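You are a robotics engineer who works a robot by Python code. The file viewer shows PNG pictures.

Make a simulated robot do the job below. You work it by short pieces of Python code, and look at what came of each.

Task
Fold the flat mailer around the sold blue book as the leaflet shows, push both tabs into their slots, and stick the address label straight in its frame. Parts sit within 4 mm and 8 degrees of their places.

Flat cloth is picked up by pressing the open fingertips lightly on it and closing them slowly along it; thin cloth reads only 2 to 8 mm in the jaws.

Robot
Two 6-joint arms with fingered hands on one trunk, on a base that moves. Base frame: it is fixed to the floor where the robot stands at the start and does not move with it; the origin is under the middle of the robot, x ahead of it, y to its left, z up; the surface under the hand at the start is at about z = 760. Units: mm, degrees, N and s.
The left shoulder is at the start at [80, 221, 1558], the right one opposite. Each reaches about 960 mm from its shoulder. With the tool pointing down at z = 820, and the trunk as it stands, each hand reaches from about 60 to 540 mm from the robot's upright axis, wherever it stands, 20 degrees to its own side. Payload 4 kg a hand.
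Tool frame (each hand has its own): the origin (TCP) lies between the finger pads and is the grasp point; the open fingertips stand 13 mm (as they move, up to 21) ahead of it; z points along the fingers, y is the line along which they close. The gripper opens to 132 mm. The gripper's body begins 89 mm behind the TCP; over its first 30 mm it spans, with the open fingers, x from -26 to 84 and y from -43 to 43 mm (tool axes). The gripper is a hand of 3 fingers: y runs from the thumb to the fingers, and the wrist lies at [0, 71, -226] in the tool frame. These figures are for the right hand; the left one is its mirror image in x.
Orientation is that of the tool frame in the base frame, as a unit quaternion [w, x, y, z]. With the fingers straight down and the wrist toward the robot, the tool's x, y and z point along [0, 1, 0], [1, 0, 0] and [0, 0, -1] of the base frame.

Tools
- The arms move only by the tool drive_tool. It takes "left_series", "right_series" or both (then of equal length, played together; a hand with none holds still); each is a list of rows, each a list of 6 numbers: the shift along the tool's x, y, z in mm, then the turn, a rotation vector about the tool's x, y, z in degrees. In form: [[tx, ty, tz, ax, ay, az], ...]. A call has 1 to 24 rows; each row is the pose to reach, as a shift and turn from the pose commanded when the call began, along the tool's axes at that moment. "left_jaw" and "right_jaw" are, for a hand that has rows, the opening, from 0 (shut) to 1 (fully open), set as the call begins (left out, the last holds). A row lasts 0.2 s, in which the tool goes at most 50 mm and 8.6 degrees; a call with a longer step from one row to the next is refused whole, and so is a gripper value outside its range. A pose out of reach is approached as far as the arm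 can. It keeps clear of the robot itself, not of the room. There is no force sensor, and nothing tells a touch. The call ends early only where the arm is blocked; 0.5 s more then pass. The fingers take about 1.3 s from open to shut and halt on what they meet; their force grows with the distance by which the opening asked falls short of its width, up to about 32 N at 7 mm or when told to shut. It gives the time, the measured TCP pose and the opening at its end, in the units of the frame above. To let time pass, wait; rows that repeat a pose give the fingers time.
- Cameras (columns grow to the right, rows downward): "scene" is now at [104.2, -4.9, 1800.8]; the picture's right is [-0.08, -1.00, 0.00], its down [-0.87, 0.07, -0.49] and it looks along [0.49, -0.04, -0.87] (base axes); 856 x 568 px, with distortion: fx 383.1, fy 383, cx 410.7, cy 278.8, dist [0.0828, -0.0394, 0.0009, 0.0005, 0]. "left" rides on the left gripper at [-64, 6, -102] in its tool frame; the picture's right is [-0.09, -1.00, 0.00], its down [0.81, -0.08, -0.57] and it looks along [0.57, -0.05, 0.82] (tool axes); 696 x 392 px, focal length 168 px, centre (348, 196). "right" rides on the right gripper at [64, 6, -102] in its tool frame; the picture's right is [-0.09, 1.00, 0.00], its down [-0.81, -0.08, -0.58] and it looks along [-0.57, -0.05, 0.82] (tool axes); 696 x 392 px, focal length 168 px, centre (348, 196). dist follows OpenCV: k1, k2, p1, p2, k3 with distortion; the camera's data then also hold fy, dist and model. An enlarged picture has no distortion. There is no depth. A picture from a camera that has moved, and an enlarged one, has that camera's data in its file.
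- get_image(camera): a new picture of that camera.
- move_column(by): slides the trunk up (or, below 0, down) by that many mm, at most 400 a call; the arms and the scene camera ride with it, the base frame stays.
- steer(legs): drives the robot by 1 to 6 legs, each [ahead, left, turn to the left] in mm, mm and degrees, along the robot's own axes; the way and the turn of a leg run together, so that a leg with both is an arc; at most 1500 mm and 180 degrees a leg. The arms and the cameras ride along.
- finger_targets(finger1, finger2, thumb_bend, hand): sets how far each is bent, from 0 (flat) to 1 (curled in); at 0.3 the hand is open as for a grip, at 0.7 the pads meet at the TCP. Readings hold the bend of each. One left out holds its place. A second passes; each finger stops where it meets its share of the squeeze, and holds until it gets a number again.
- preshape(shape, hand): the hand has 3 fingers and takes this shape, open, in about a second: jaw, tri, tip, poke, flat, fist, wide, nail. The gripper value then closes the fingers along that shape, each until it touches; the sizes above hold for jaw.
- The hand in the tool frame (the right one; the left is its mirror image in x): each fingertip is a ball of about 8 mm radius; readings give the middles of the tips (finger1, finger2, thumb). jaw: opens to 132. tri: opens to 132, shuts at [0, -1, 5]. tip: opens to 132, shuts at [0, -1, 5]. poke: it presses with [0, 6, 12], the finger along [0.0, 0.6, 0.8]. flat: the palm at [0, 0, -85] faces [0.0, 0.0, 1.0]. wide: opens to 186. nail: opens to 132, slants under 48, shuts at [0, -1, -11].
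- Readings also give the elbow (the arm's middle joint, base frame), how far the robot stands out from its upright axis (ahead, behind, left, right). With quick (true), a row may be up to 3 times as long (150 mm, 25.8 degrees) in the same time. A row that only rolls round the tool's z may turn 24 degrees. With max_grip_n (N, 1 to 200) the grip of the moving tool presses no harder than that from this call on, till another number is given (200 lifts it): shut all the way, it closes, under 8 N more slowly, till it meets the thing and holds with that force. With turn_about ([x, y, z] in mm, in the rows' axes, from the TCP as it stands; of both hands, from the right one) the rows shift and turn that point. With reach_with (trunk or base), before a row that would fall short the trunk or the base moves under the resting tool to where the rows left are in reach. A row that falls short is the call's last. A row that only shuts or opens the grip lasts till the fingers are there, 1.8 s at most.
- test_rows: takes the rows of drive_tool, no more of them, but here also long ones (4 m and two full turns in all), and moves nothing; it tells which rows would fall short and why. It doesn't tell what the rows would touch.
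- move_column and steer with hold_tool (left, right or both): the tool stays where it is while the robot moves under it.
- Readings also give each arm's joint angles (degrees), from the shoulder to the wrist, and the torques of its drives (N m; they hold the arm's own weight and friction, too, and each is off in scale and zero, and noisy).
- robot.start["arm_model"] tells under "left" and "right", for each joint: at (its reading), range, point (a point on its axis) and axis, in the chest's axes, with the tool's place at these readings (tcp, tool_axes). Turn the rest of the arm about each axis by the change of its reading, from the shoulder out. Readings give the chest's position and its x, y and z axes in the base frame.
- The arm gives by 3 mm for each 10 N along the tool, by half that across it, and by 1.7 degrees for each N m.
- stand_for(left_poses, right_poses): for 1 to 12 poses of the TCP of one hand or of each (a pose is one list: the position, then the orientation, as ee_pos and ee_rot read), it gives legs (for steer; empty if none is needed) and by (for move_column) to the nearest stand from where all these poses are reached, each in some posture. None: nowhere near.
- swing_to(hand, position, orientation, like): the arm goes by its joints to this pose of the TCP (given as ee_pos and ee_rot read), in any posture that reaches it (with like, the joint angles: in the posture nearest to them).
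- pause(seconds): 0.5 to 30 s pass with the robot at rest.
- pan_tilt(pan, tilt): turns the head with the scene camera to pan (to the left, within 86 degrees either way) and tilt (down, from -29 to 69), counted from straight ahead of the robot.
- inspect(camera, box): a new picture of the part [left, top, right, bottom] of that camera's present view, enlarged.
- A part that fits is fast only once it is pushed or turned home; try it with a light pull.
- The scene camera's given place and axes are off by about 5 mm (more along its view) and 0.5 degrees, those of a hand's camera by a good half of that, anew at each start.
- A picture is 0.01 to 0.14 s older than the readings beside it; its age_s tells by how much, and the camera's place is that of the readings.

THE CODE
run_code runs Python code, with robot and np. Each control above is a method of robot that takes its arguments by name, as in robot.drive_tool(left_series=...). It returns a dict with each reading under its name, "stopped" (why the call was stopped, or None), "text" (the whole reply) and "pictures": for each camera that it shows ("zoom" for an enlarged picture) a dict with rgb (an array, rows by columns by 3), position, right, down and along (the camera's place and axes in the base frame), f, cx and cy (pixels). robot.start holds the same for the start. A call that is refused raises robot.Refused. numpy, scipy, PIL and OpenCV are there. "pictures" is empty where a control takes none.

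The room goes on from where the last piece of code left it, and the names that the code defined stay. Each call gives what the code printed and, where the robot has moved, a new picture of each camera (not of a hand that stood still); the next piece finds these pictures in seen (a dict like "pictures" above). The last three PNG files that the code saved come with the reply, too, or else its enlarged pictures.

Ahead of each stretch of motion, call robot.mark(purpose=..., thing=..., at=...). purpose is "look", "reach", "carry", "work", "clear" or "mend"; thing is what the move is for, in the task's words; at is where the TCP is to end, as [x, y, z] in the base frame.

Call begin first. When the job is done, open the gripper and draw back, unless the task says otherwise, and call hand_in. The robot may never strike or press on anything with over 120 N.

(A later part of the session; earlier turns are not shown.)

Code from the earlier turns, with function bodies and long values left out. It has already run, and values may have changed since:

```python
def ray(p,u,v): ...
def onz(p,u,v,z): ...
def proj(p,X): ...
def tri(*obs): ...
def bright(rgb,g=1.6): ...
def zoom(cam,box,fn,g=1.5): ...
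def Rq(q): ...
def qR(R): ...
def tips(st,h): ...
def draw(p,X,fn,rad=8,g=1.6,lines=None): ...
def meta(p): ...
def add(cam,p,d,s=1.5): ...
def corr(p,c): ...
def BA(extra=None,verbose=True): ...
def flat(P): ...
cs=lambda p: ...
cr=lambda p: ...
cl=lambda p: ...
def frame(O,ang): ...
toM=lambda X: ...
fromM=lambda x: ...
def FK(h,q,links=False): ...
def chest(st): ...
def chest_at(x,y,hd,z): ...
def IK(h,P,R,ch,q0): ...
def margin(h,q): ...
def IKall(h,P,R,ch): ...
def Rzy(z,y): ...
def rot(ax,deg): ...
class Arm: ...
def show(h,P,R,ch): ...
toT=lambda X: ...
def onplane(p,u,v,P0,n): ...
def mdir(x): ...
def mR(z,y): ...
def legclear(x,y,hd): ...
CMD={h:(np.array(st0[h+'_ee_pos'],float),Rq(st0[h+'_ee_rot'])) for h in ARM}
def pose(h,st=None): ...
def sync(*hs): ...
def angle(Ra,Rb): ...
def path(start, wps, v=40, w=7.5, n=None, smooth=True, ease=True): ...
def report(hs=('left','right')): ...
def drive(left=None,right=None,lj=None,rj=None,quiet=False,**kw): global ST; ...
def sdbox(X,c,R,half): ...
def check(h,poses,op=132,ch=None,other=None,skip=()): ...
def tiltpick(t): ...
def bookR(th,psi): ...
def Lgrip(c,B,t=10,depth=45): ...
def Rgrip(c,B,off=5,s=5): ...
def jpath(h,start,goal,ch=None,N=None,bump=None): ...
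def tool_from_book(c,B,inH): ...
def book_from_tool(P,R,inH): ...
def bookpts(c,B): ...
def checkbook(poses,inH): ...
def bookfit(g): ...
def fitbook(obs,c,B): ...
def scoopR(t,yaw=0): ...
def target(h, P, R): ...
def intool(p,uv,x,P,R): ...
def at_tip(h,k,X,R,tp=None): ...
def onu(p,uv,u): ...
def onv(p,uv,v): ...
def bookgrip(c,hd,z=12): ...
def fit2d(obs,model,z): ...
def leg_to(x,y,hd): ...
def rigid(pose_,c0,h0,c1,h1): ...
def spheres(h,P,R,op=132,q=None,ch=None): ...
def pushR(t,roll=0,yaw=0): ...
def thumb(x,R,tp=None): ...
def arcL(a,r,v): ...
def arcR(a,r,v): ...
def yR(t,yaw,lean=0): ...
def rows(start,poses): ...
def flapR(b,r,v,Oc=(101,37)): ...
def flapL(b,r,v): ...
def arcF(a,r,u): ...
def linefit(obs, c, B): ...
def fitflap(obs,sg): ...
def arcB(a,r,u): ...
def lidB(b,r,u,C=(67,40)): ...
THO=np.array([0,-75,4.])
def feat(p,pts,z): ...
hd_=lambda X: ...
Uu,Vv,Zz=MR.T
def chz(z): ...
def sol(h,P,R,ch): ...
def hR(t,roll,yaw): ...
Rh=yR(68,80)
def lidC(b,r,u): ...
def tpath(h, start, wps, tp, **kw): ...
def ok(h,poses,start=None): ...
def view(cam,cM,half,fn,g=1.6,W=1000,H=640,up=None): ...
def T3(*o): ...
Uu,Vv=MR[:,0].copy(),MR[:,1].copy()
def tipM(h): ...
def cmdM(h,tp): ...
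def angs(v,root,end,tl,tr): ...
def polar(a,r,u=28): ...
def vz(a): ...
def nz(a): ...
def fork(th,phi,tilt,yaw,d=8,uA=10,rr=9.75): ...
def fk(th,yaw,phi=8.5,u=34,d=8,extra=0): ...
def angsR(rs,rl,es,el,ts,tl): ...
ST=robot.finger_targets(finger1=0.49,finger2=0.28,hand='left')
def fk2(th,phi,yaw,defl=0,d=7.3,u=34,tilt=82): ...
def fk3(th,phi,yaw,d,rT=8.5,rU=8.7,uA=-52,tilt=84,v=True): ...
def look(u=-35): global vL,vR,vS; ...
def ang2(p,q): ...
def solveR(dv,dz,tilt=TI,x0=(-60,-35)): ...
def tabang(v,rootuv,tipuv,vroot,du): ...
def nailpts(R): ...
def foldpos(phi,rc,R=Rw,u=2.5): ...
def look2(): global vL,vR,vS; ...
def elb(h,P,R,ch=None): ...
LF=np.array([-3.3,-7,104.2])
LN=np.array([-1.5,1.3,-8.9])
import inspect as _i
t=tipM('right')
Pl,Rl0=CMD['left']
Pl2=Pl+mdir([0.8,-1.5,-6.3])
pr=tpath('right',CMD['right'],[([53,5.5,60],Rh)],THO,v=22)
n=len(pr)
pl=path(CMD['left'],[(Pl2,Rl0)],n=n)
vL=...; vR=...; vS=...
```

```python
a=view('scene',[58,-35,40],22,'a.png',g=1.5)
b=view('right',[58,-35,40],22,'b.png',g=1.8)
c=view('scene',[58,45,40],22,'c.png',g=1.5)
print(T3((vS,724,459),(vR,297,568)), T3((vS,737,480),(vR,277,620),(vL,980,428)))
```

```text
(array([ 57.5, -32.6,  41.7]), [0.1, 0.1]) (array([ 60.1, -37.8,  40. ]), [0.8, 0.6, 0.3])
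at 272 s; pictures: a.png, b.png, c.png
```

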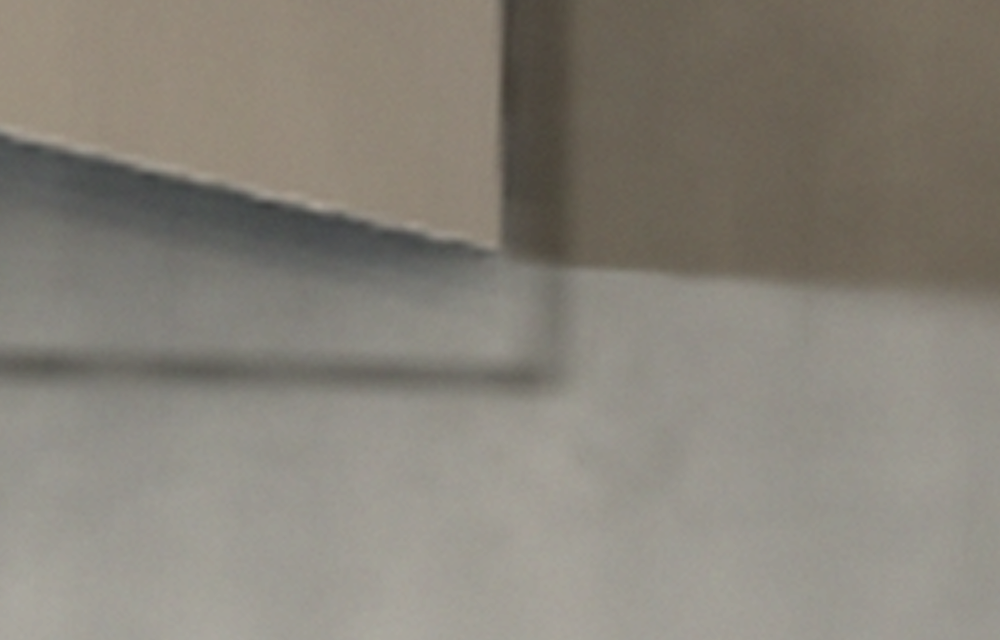

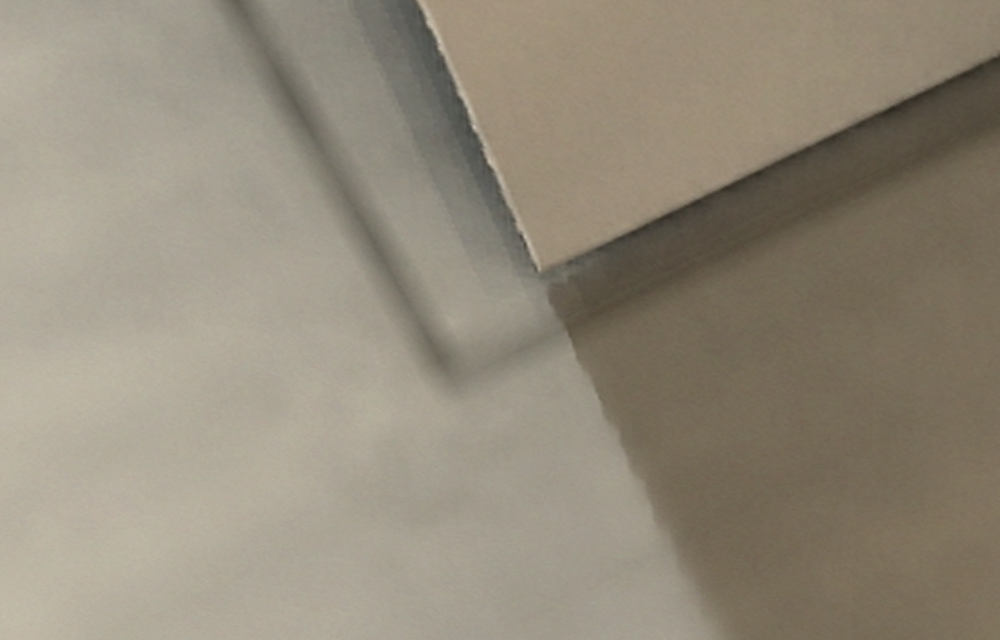

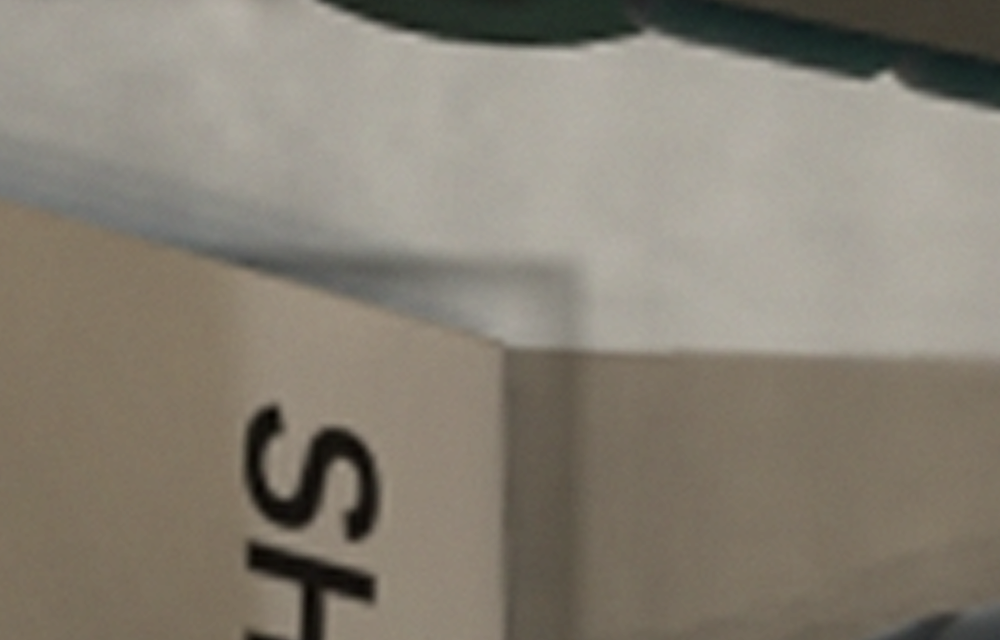

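```python
Pl,Rl0=CMD['left']
Pl2=Pl+mdir([0,-0.5,-1.6])
pr=tpath('right',CMD['right'],[([53,5.5,53.0],Rh)],THO,v=3)
n=len(pr)
pl=path(CMD['left'],[(Pl2,Rl0)],n=1)+[(Pl2,Rl0)]*(n-1)
print(n,len(pl),ok('left',pl),ok('right',pr))
print(check('right',pr,132,other=(pl,60),skip=('book',)))
print(check('left',pl,56,other=(pr,132)))
if ok('left',pl) is True and ok('right',pr) is True:
    robot.mark(purpose='work',thing='address label',at=[float(x) for x in pr[-1][0]])
    drive(left=pl,right=pr)
    vS=view('scene',[0,5,45],130,'s.png')
    vL=view('left',[55,5,45],45,'l.png')
    vR=view('right',[55,5,45],60,'r.png')
    print(tipM('right'), ST['right_fingertips'], ST['right_joint torques'], ST['left_fingertips'])
```

```text
4 4 True True
right 4 rows; margin (33, 0, [0, 0, 85, 28, -82, -84]) jump 0 end [0, 0, 84, 28, -81, -85] {'table': (45, 3, 10), 'hand': (38, 3, (0, 6))}
None
left 4 rows; margin (35, 3, [-4, 7, 73, 24, -80, -92]) jump 0 end [-4, 7, 73, 24, -80, -92] {'table': (49, 0, 10), 'book': (9, 0, 10), 'hand': (39, 3, (6, 0))}
None
left M [-32.7   5.3  92.5] err(M) [ 0.8 -0.3 -0.1] ang 0.5 w 0.3 q [-4, 7, 74, 25, -80, -92]
right M [ 28.4   7.3 126.2] err(M) [-0.3 -0.8  2.2] ang 0.4 w 131.6 q [0, 0, 86, 28, -82, -84]
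t 272.9 stopped None chest [-110.2, -23.9, 1477.9]
[51.7  4.  56.6] [[11.6, 74.0, 5.0], [-12.3, 74.0, 5.3], [0.7, -73.3, 4.8]] [-0.1, 9.4, 0.45, 7.9, 0.12, 0.12, 0.09] [[-11.4, 5.5, 4.3], [11.8, 6.5, 4.5], [-0.5, -6.2, 3.1]]
at 273 s; pictures: scene, right, s.png, l.png, r.png
```

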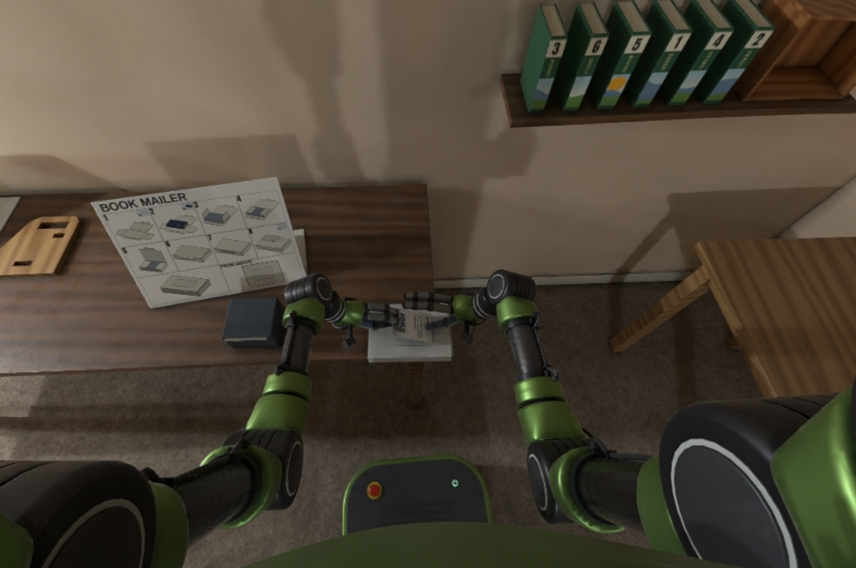

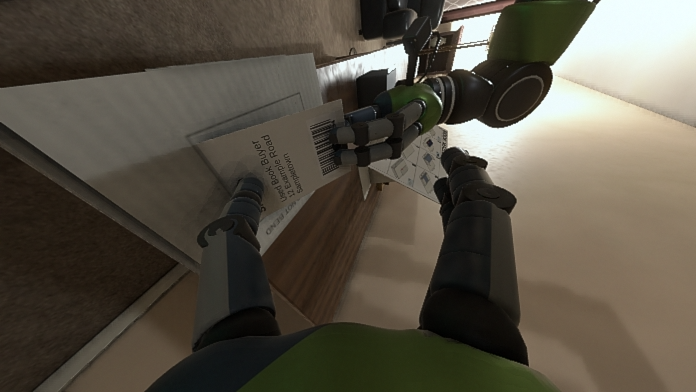

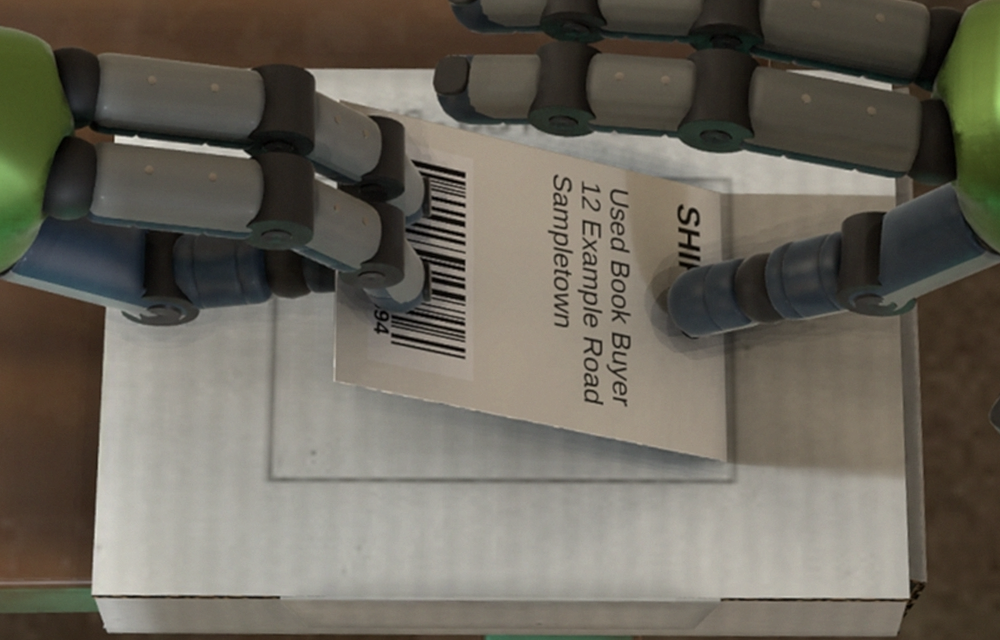

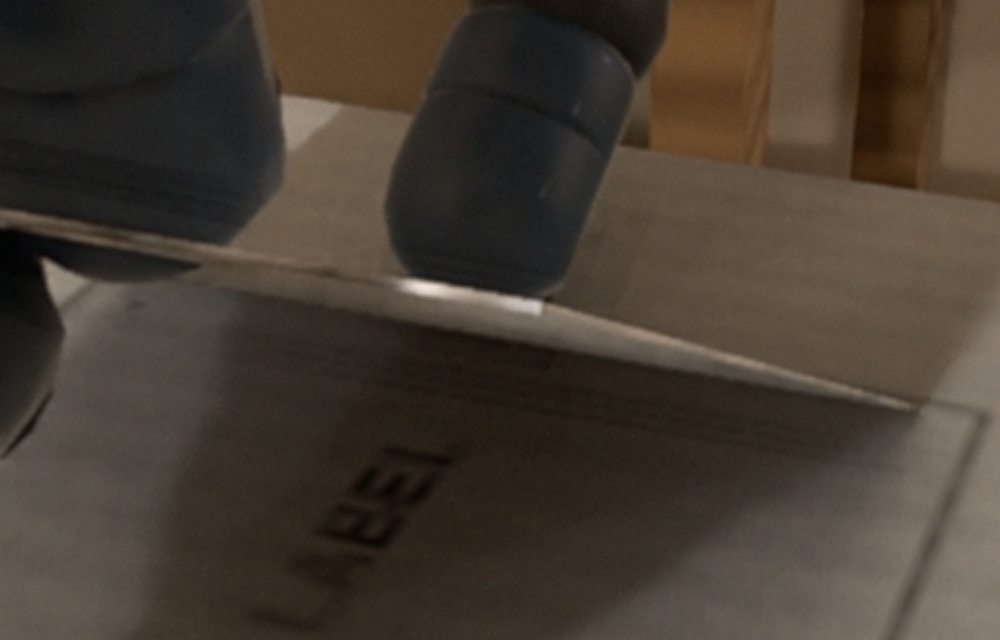

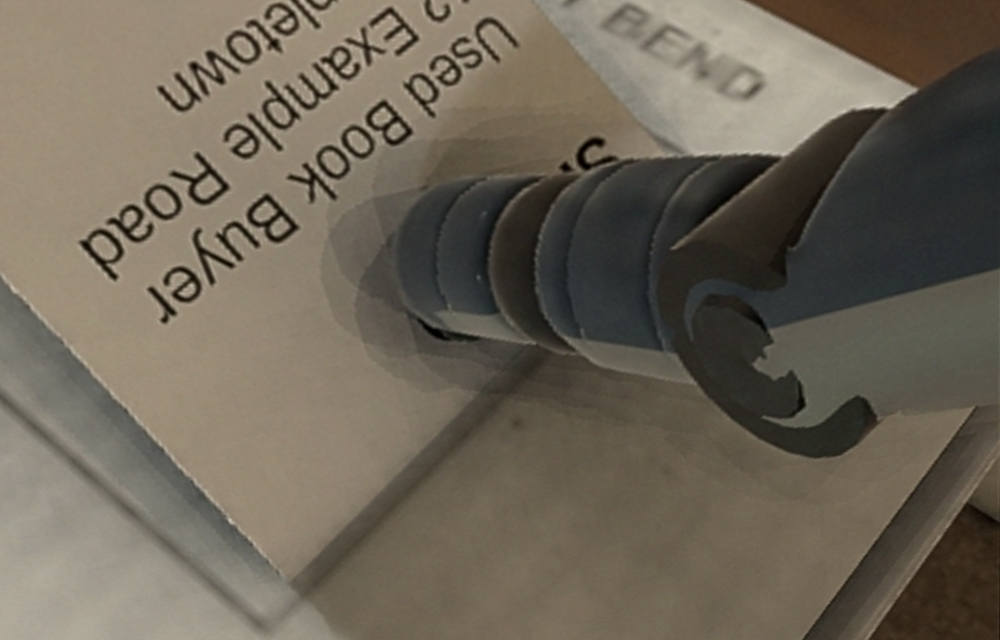

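```python
Pl,Rl0=CMD['left']
pr=tpath('right',CMD['right'],[([53,5.5,49.8],Rh)],THO,n=4)
pl=path(CMD['left'],[(Pl+mdir([-3,0.5,0]),Rl0)],n=4)
print(ok('left',pl),ok('right',pr))
if ok('left',pl) is True and ok('right',pr) is True:
    robot.mark(purpose='carry',thing='address label',at=[float(x) for x in pl[-1][0]])
    drive(left=pl,right=pr,lj=0.42)
    vS=view('scene',[0,5,45],130,'s.png')
    vL=view('left',[-35,5,55],60,'l.png')
    vR=view('right',[0,5,45],100,'r.png')
    print(tipM('right'),tipM('left'), ST['right_fingertips'], ST['right_joint torques'], ST['left_fingertips'])
```

```text
True True
left M [-34.3   5.2  93.4] err(M) [ 2.1 -0.9  0.8] ang 0.4 w 56.0 q [-4, 7, 74, 25, -81, -93]
right M [ 29.1   6.8 121.6] err(M) [ 0.4 -1.3  0.8] ang 0.4 w 130.3 q [0, 0, 85, 28, -81, -85]
t 275.3 stopped None chest [-110.3, -23.8, 1477.9]
[53.   4.1 51.7] [-46.7   4.8  58.9] [[11.6, 74.0, 5.0], [-12.3, 74.0, 5.3], [0.0, -73.8, 4.4]] [-0.98, 9.76, -0.25, 7.6, 0.16, 0.18, 0.17] [[-11.6, 35.6, 5.2], [11.7, 35.6, 4.9], [-0.2, -36.4, 3.8]]
at 275 s; pictures: scene, right, left, s.png, l.png, r.png
```

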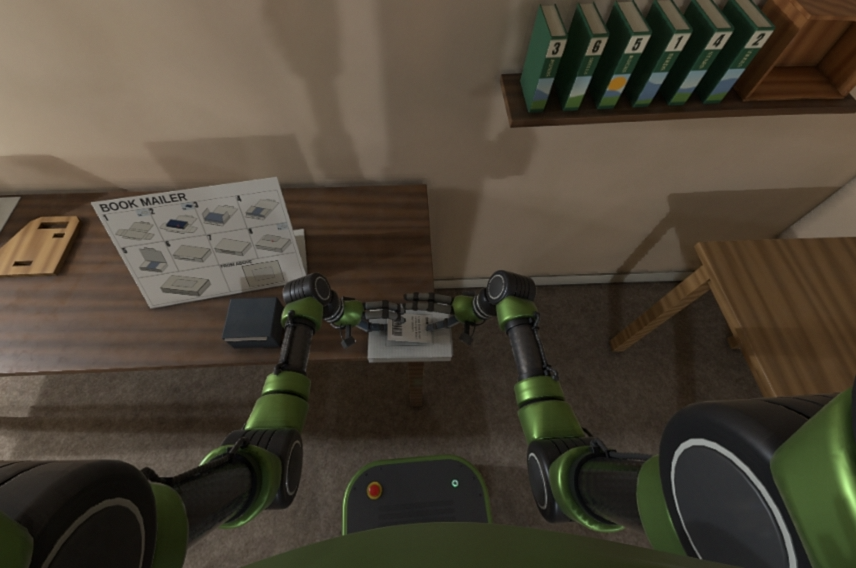

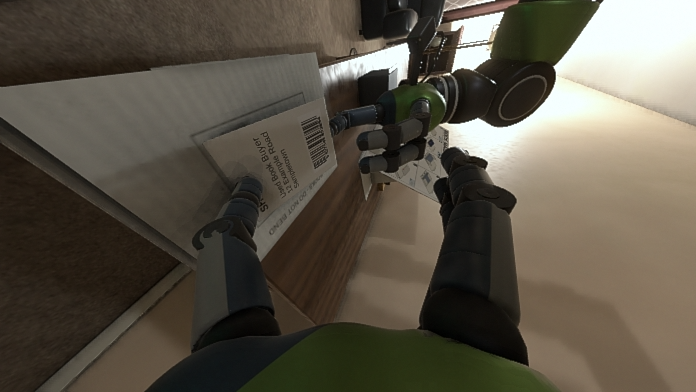

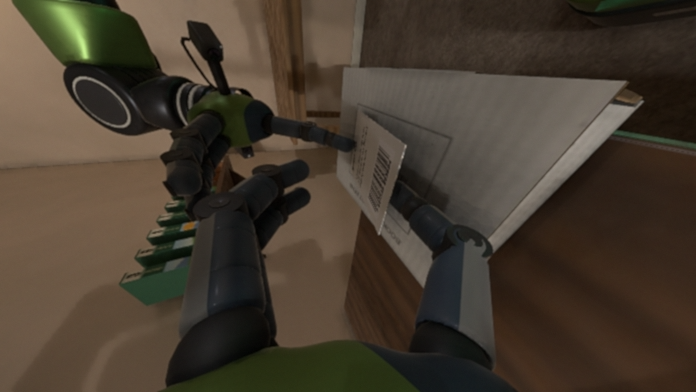

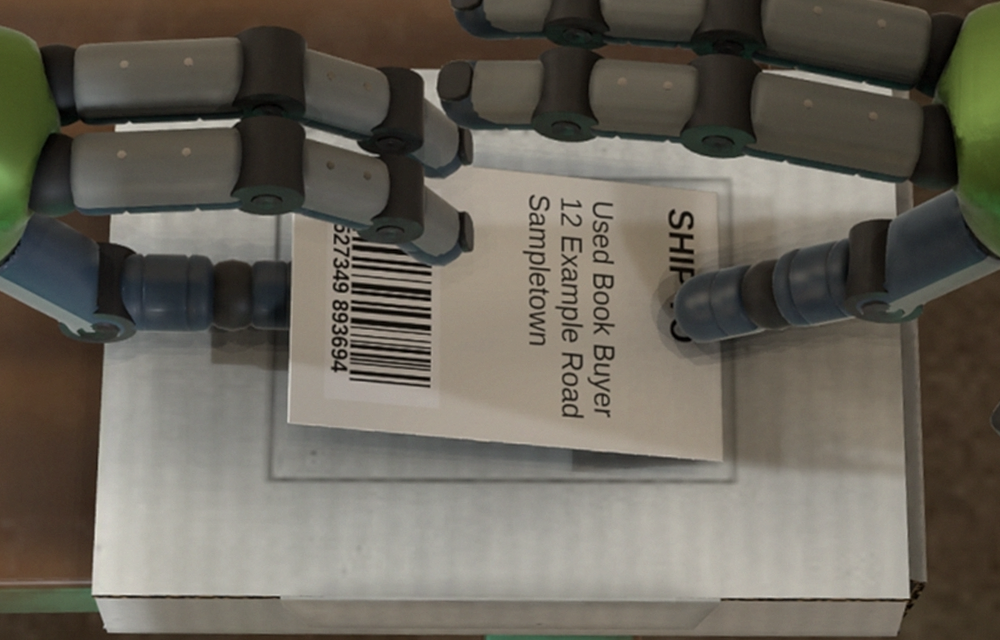

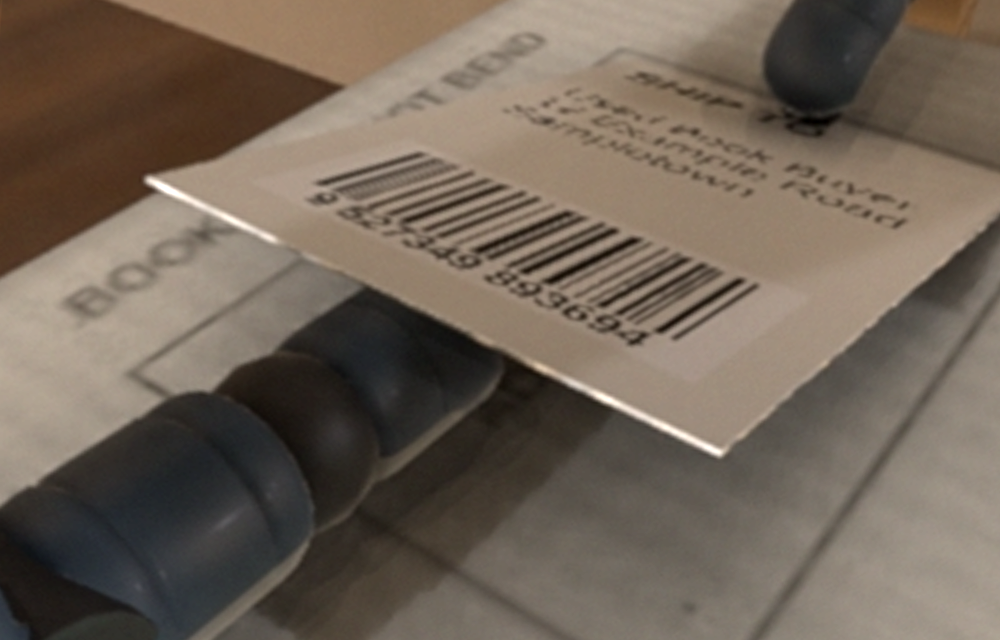

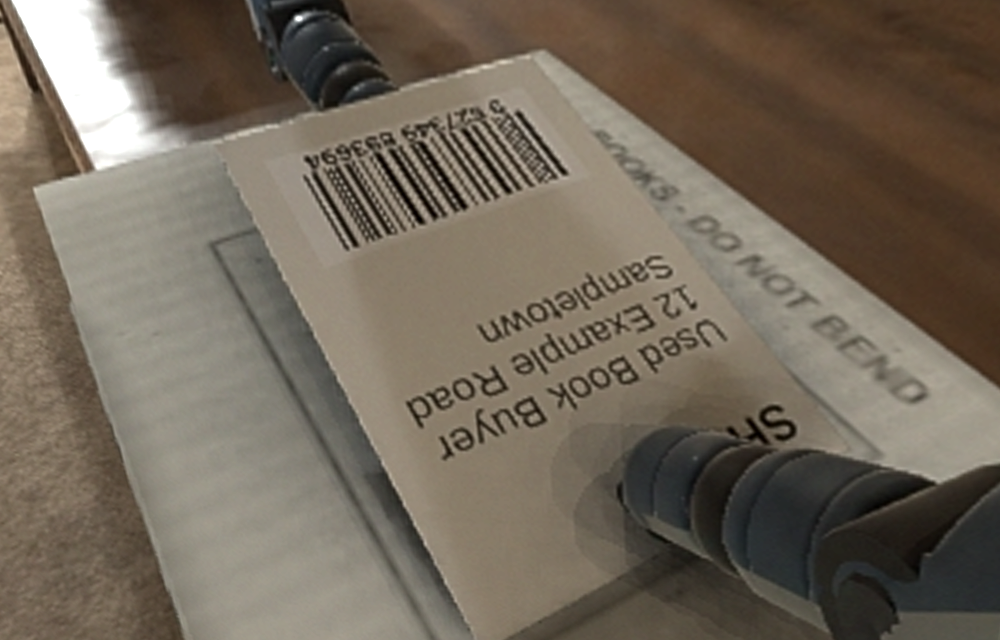

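```python
nf=T3((vL,722,455),(vR,215,140),(vS,287,423)); nb=T3((vL,148,180),(vR,537,55))
ff=toM(onz(vS,722,461,800)); 
print(nf,nb,ff)
Pl,Rl0=CMD['left']
pl=path(CMD['left'],[(Pl+mdir([-12,0,-4.5]),Rl0),(Pl+mdir([-30,0,-4.5]),Rl0)],v=6)
pr=tpath('right',CMD['right'],[([53,5.5,47.8],Rh)],THO,n=3)
pr=pr+[pr[-1]]*(len(pl)-3)
print(len(pl),ok('left',pl),ok('right',pr))
check('left',pl,56,other=(pr,132))
yaw=np.degrees(np.arctan2(ff[1]-nf[0][1],ff[0]-nf[0][0])); print('yaw',yaw)
if ok('left',pl) is True and ok('right',pr) is True and abs(yaw+0.45)<1.6:
    robot.mark(purpose='clear',thing='address label',at=[float(x) for x in pl[-1][0]])
    drive(left=pl,right=pr)
    vS=view('scene',[0,5,45],130,'s.png')
    vL=view('left',[-35,5,45],60,'l.png')
    vR=view('right',[0,5,45],100,'r.png')
    print(tipM('right'),tipM('left'), ST['right_fingertips'], ST['right_joint torques'], ST['left_fingertips'])
```

```text
(array([-53. , -32.2,  69.3]), [0.5, 1.1, 0.6]) (array([-51.9,  45.4,  68.6]), [0.6, 0.6]) [ 57.1 -32.4  40. ]
7 True True
left 7 rows; margin (34, 6, [0, 8, 71, 24, -81, -97]) jump 1 end [0, 8, 71, 24, -81, -97] {'table': (45, 6, 10), 'book': (5, 6, 10), 'hand': (39, 0, (6, 0))}
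yaw -0.12785679672429254
left M [-64.5   8.8  87.8] err(M) [ 1.9  2.7 -0.3] ang 0.4 w 55.4 q [0, 7, 72, 25, -81, -97]
right M [ 29.3   6.4 121.3] err(M) [ 0.5 -1.8  2.5] ang 0.4 w 131.1 q [0, 0, 85, 28, -81, -85]
t 277.2 stopped None chest [-111.2, -24.5, 1476.7]
[53.2  3.7 51.4] [-75.4   8.6  53.9] [[11.6, 74.0, 5.0], [-12.3, 74.0, 5.3], [0.0, -73.8, 4.4]] [-0.85, 7.05, 0.04, 5.7, -0.52, 0.11, 0.01] [[-11.6, 35.6, 5.2], [11.7, 35.6, 4.9], [-0.1, -35.3, 4.8]]
at 277 s; pictures: scene, left, s.png, l.png, r.png
```

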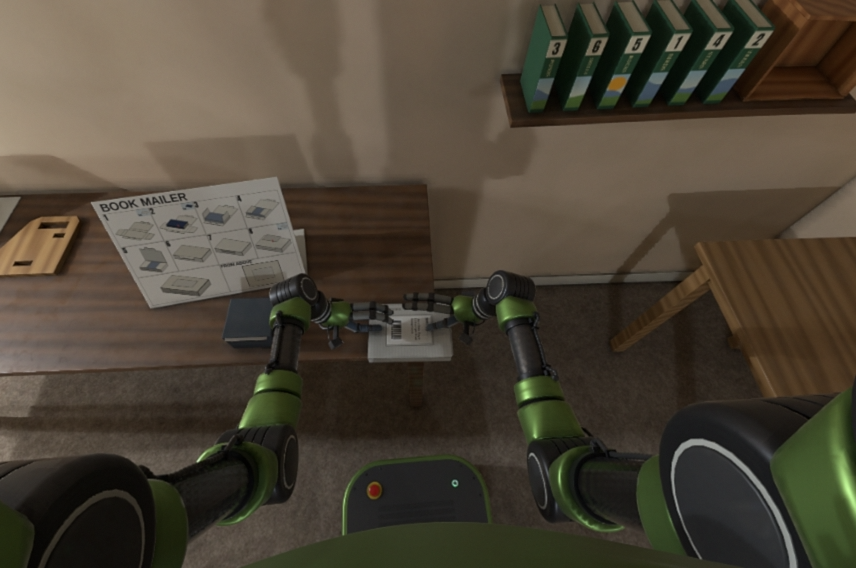

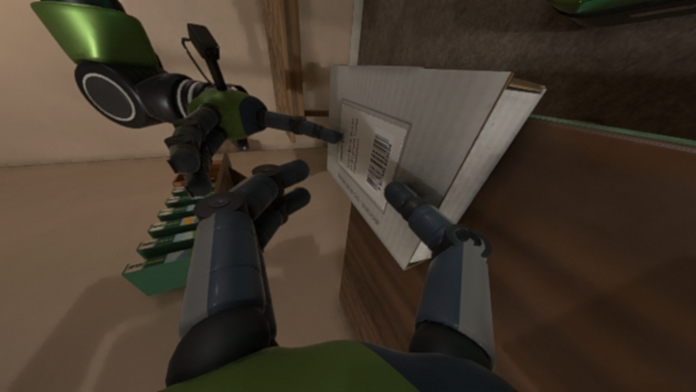

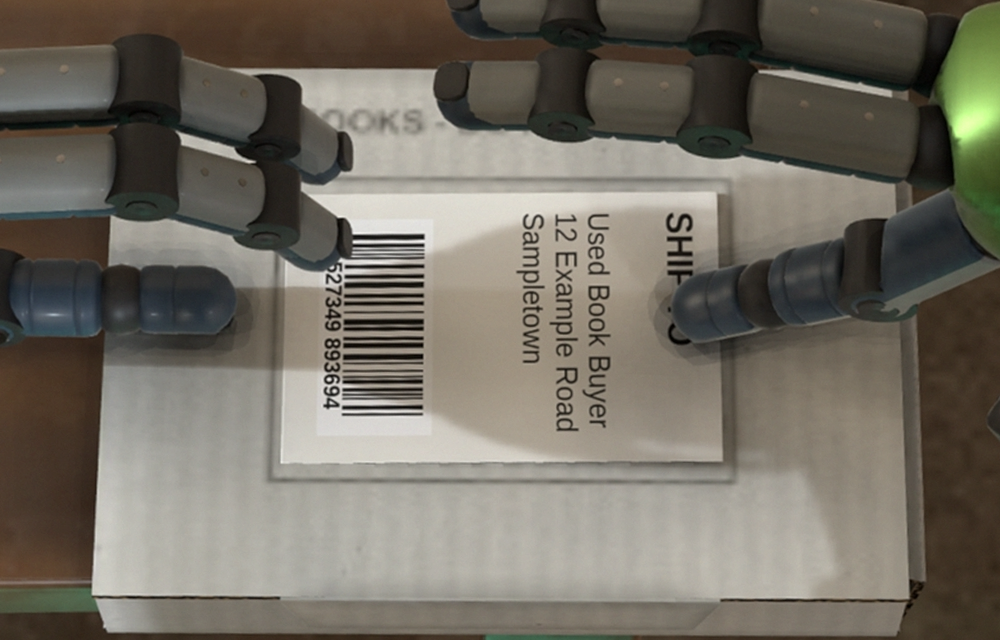

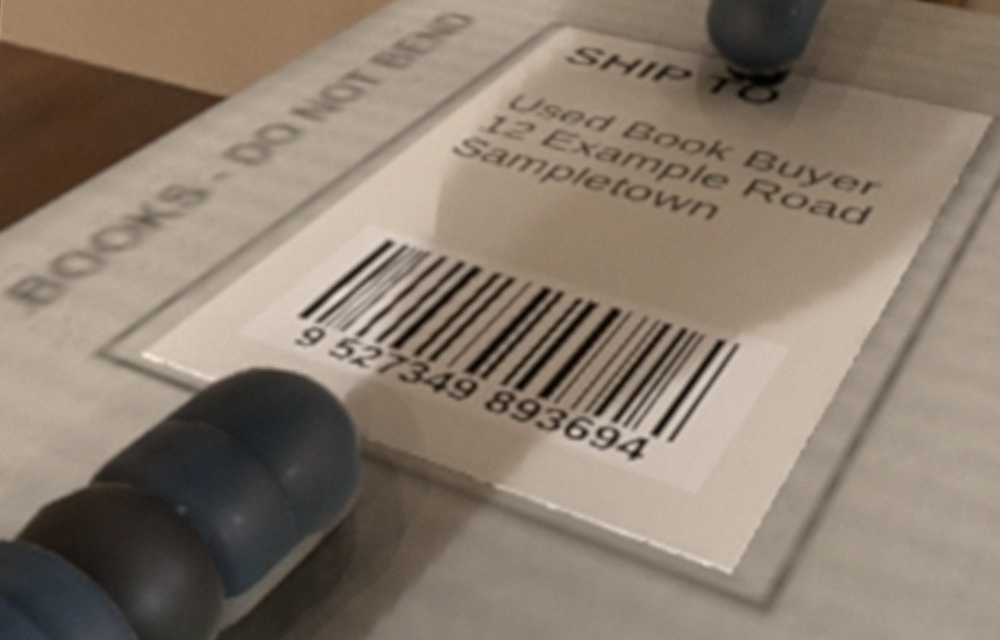

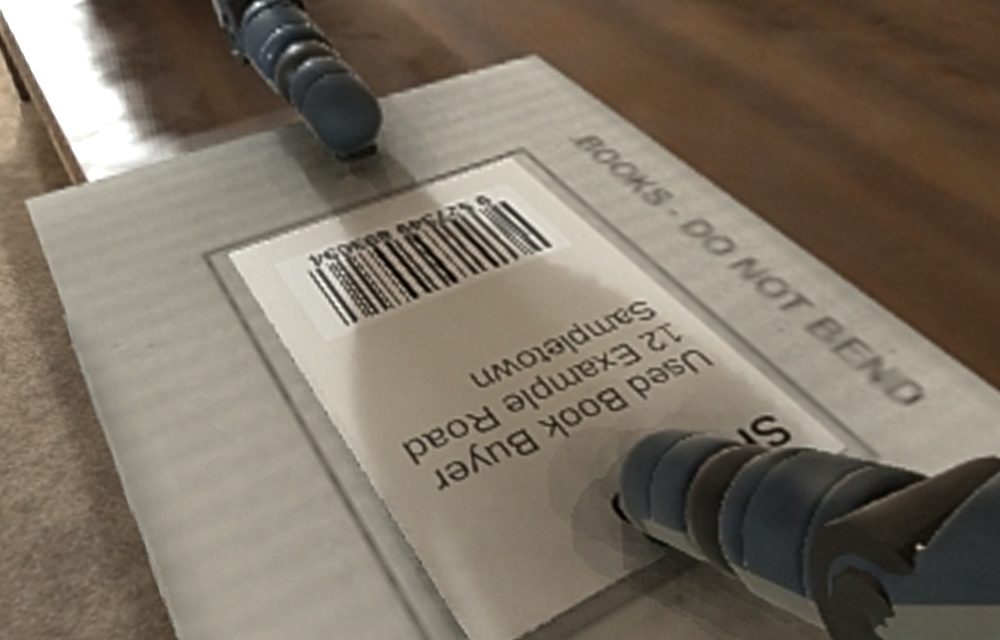

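```python
z1=zoom('scene',[205,240,305,305],'z1.png',g=1.7)
z2=zoom('scene',[140,255,225,310],'z2.png',g=1.7)
z3=zoom('scene',[85,170,315,315],'z3.png',g=1.7)
```

```text
at 277 s; pictures: z1.png, z2.png, z3.png
```

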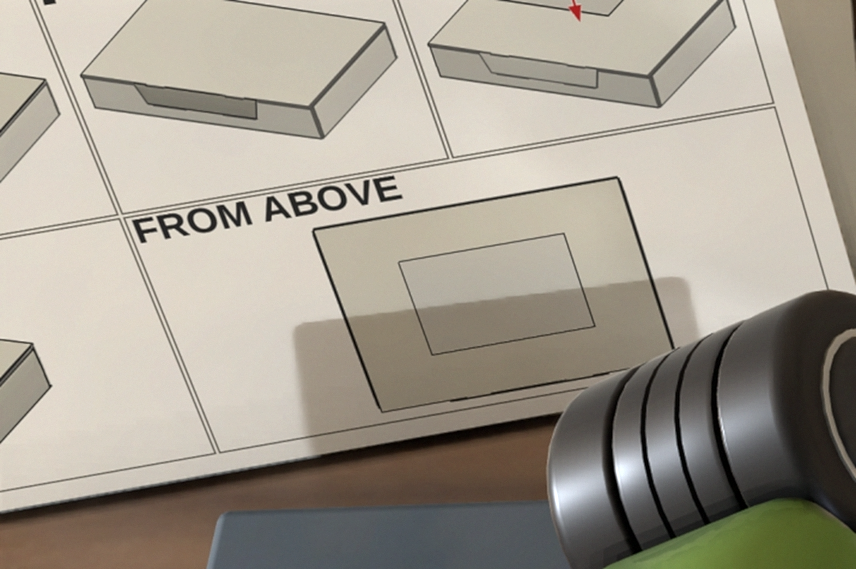

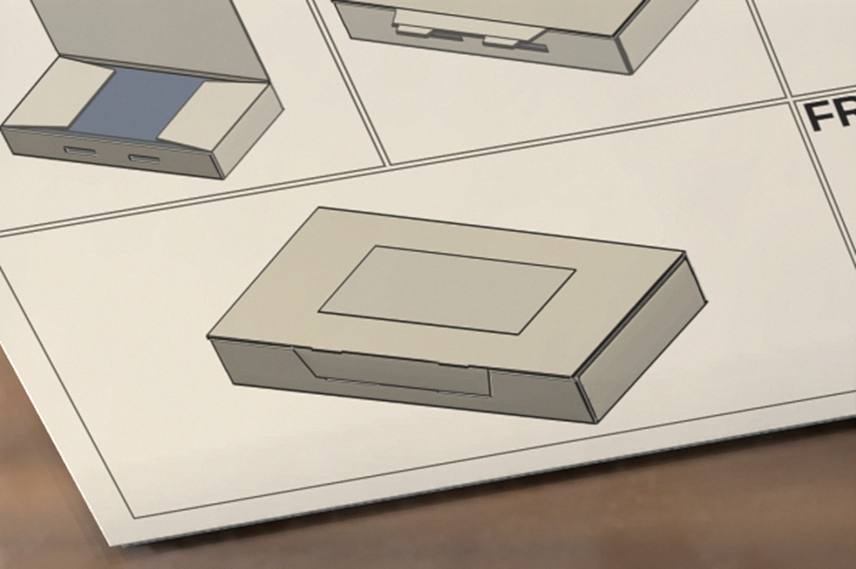

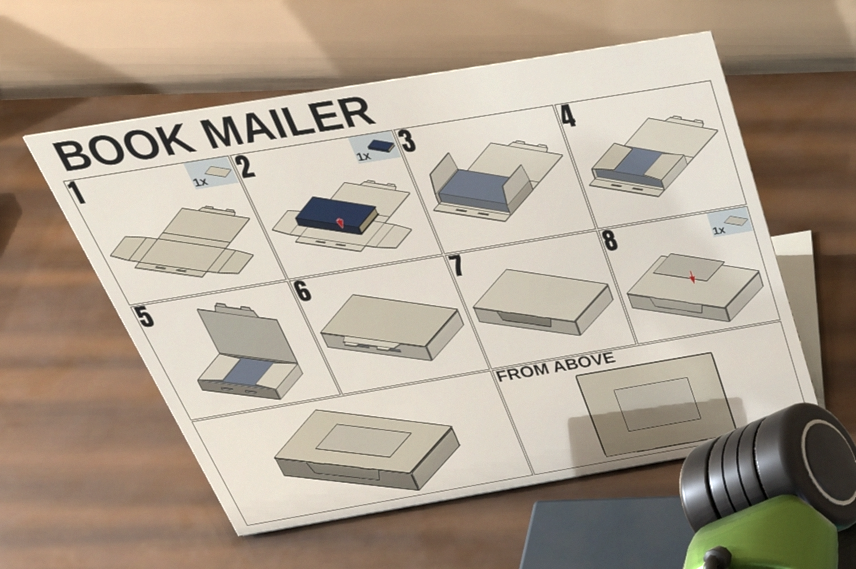

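```python
THL=np.array([-0.2,-36,4.3])
print(cmdM('left',THL))
Rl2=hR(54,0,-85)
pl=tpath('left',CMD['left'],[([-62,6,61],hR(58,0,-87)),([-44,5.5,58],Rl2),([-44,5.5,53,],Rl2,8),([-44,5.5,45],Rl2,4)],THL,v=16)
pl=pl+[pl[-1]]*2
n=len(pl)
pr0=tpath('right',CMD['right'],[([53,5.5,45.2],Rh)],THO,n=2)
pr=[CMD['right']]*(n-4)+pr0+[pr0[-1]]*2
print(n,ok('left',pl),ok('right',pr))
check('left',pl,56,other=(pr,132))
check('left',pl[:5],56,other=(pr[:5],132))
for P,R in pl: print(np.round(toM(P+R@THL),1))
```

```text
[-78.3   5.8  53.8]
8 True True
left 8 rows; margin (32, 1, [-7, 6, 79, 17, -83, -85]) jump 8 end [-9, 6, 77, 14, -80, -81] {'table': (36, 7, 10), 'book': (-4, 7, 10), 'hand': (26, 2, (7, 0))}
left 5 rows; margin (32, 1, [-7, 6, 79, 17, -83, -85]) jump 8 end [-9, 6, 77, 14, -80, -81] {'table': (36, 4, 10), 'book': (-4, 4, 10), 'hand': (26, 2, (7, 0))}
[-70.6   6.   58.8]
[-54.4   5.8  60.5]
[-44.    5.5  56.4]
[-44.    5.5  49.8]
[-44.    5.5  45.8]
[-44.    5.5  45. ]
[-44.    5.5  45. ]
[-44.    5.5  45. ]
at 277 s; pictures: scene
```

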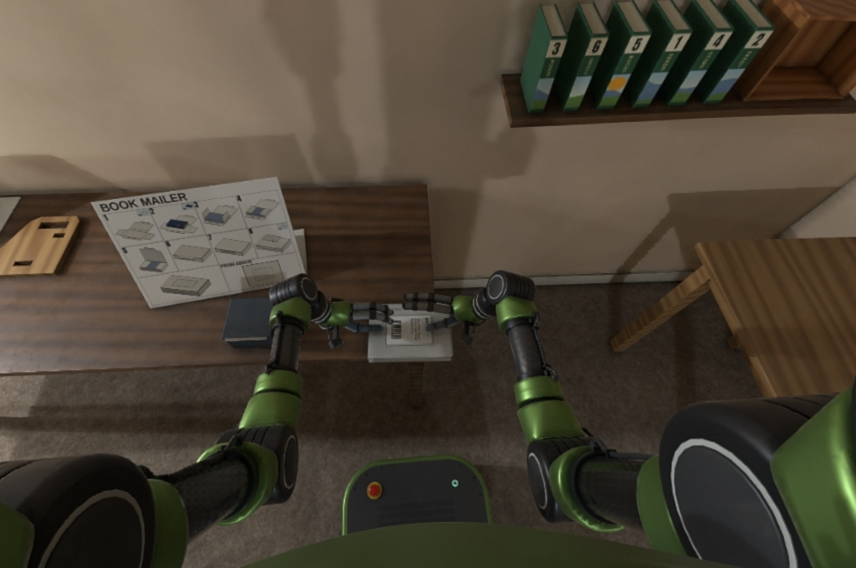

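```python
pl=pl[:3]+[thumb([-44,5.5,z],Rl2,THL) if False else (fromM([-44,5.5,z])-Rl2@THL,Rl2) for z in (52.5,49.5,47,45,45,45)]
n=len(pl)
pr=[CMD['right']]*(n-4)+pr0+[pr0[-1]]*2
tq0={h:np.array(ST[h+'_joint torques']) for h in ('left','right')}
if ok('left',pl) is True and ok('right',pr) is True:
    robot.mark(purpose='work',thing='address label',at=[float(x) for x in pl[-1][0]])
    drive(left=pl,right=pr)
    vS=view('scene',[0,5,45],130,'s.png')
    vL=view('left',[-35,5,45],60,'l.png')
    vR=view('right',[0,5,45],100,'r.png')
    print(tipM('right'),tipM('left'), ST['right_fingertips'], ST['left_fingertips'])
    for h in tq0: print(h, tq0[h], ST[h+'_joint torques'])
```

```text
left M [-24.4   8.6  78.1] err(M) [2.  1.4 1.4] ang 0.2 w 53.6 q [-10, 5, 78, 14, -80, -80]
right M [ 29.7   6.1 120.9] err(M) [ 1.  -2.   4.7] ang 0.6 w 131.8 q [0, 0, 85, 27, -81, -85]
t 279.6 stopped None chest [-112.9, -23.2, 1478.5]
[52.7  3.2 50.3] [-42.4   6.9  47.4] [[11.6, 74.0, 5.0], [-12.3, 74.0, 5.3], [0.6, -74.1, 5.6]] [[-11.6, 35.6, 5.2], [11.7, 35.6, 4.9], [-0.2, -35.4, 3.5]]
left [ 0.4  8.8  0.5  8.   0.3 -0.1  0.1] [0.39, 6.97, -0.31, 6.65, -0.14, 0.33, 0.14]
right [-0.8  7.   0.   5.7 -0.5  0.1  0. ] [-0.99, 5.18, -0.86, 4.13, -1.28, -0.05, 0.08]
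at 280 s; pictures: scene, left, s.png, l.png, r.png
```

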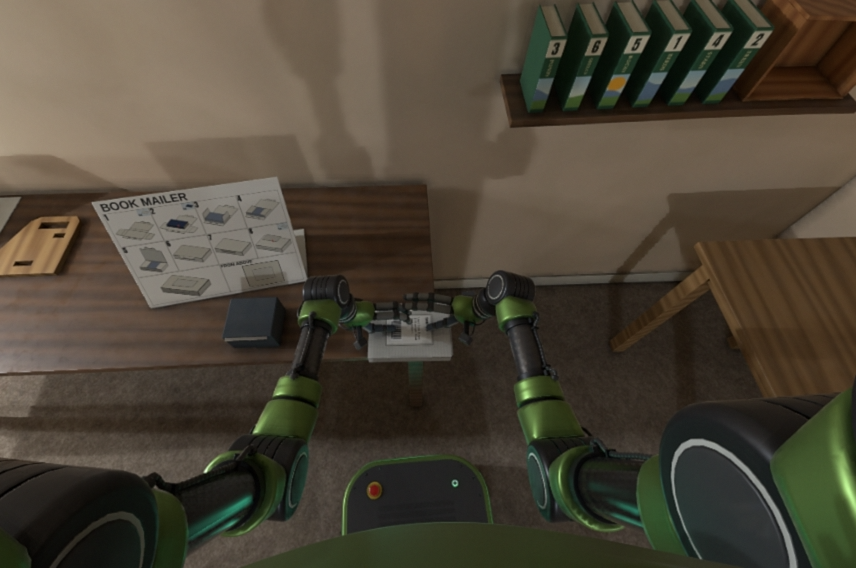

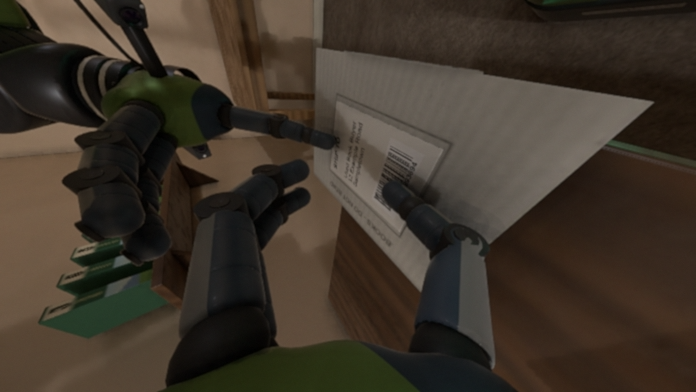

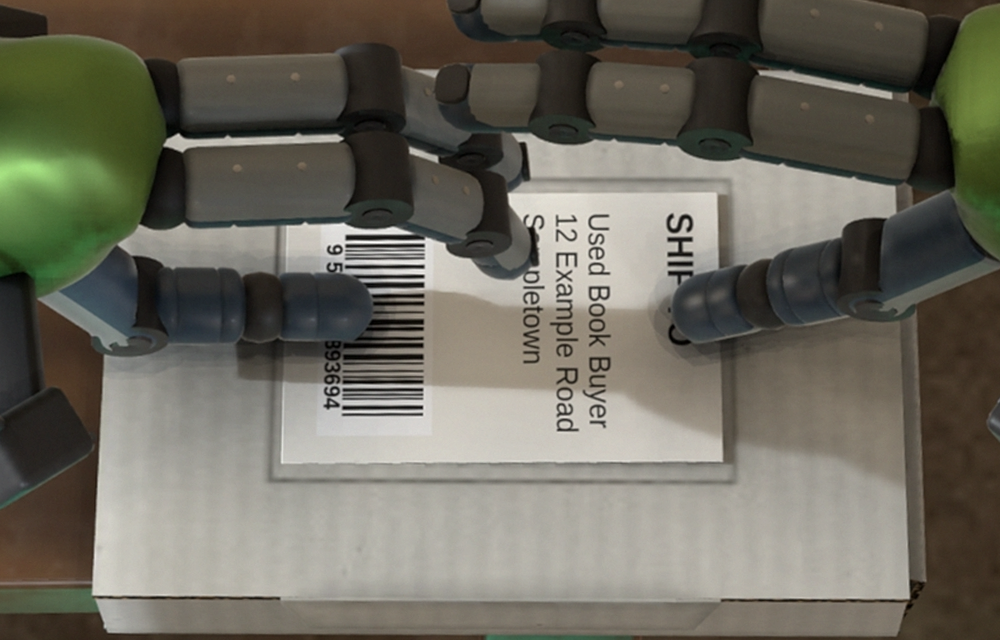

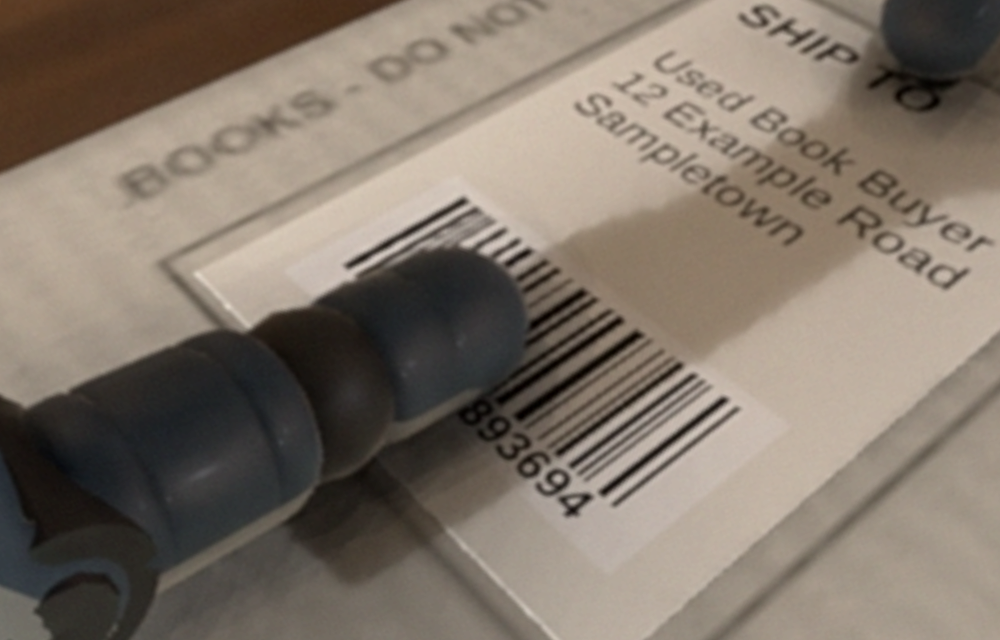

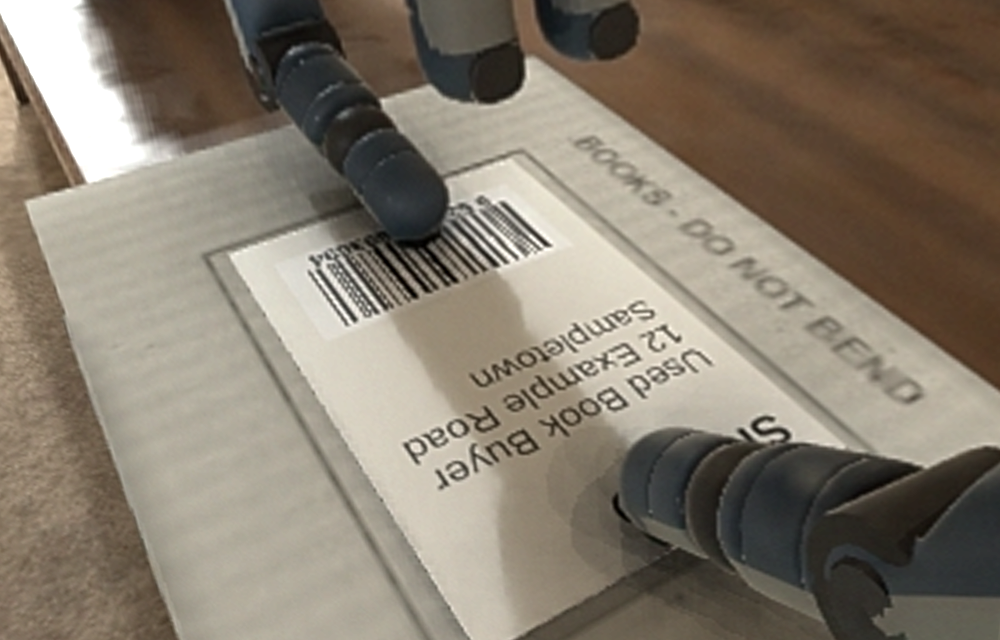

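```python
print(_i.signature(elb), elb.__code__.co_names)
MRm=np.array([Uu,Vv,Zz])
for nm,R in (('yR(20,85)',yR(20,85)),('yR(0,90,25)',yR(0,90,25)),('yR(0,90,-25)',yR(0,90,-25))):
    print(nm); print(np.round(MRm@R,2))
Rp=yR(20,85)
ch=chest(ST)
def tp_(x,R,tp): return (fromM(x)-R@tp,R)
for x in ([0,5.5,60],[0,5.5,41]):
    P,R=tp_(x,Rp,THO); print(x, sol('right',P,R,ch))
for lean in (-30,-20,20,30):
  for x in ([2,-90,30],[-70,90,30],[-89,125,30]):
    print(lean,x,sol('right',fromM(x),yR(0,90,lean),ch))
for x,R in (([-250,-10,210],hR(45,0,-60)),([-260,0,200],hR(50,0,-70)),([-240,0,220],hR(40,0,-50))):
    print(x,sol('left',fromM(x),R,ch))
```

```text
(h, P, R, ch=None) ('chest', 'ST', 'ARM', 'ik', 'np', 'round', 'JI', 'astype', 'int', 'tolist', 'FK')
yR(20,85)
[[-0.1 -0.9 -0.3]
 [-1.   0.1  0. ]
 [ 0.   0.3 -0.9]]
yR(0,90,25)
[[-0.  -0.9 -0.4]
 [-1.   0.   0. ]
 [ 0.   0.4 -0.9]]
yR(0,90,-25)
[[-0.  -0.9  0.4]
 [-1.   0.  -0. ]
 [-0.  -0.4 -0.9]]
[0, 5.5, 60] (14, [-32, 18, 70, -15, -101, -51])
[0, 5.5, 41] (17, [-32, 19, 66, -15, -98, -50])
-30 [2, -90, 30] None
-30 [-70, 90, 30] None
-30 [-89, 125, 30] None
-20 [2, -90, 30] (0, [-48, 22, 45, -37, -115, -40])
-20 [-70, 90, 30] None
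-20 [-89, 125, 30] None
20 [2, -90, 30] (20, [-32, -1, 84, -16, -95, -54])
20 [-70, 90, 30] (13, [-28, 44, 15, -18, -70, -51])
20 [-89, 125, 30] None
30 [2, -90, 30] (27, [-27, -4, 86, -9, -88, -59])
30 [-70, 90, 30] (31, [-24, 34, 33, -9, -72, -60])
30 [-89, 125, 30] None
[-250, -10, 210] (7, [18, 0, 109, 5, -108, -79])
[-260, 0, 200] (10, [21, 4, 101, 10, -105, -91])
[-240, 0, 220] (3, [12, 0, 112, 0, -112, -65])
at 280 s; pictures: none, as the robot has not moved
```

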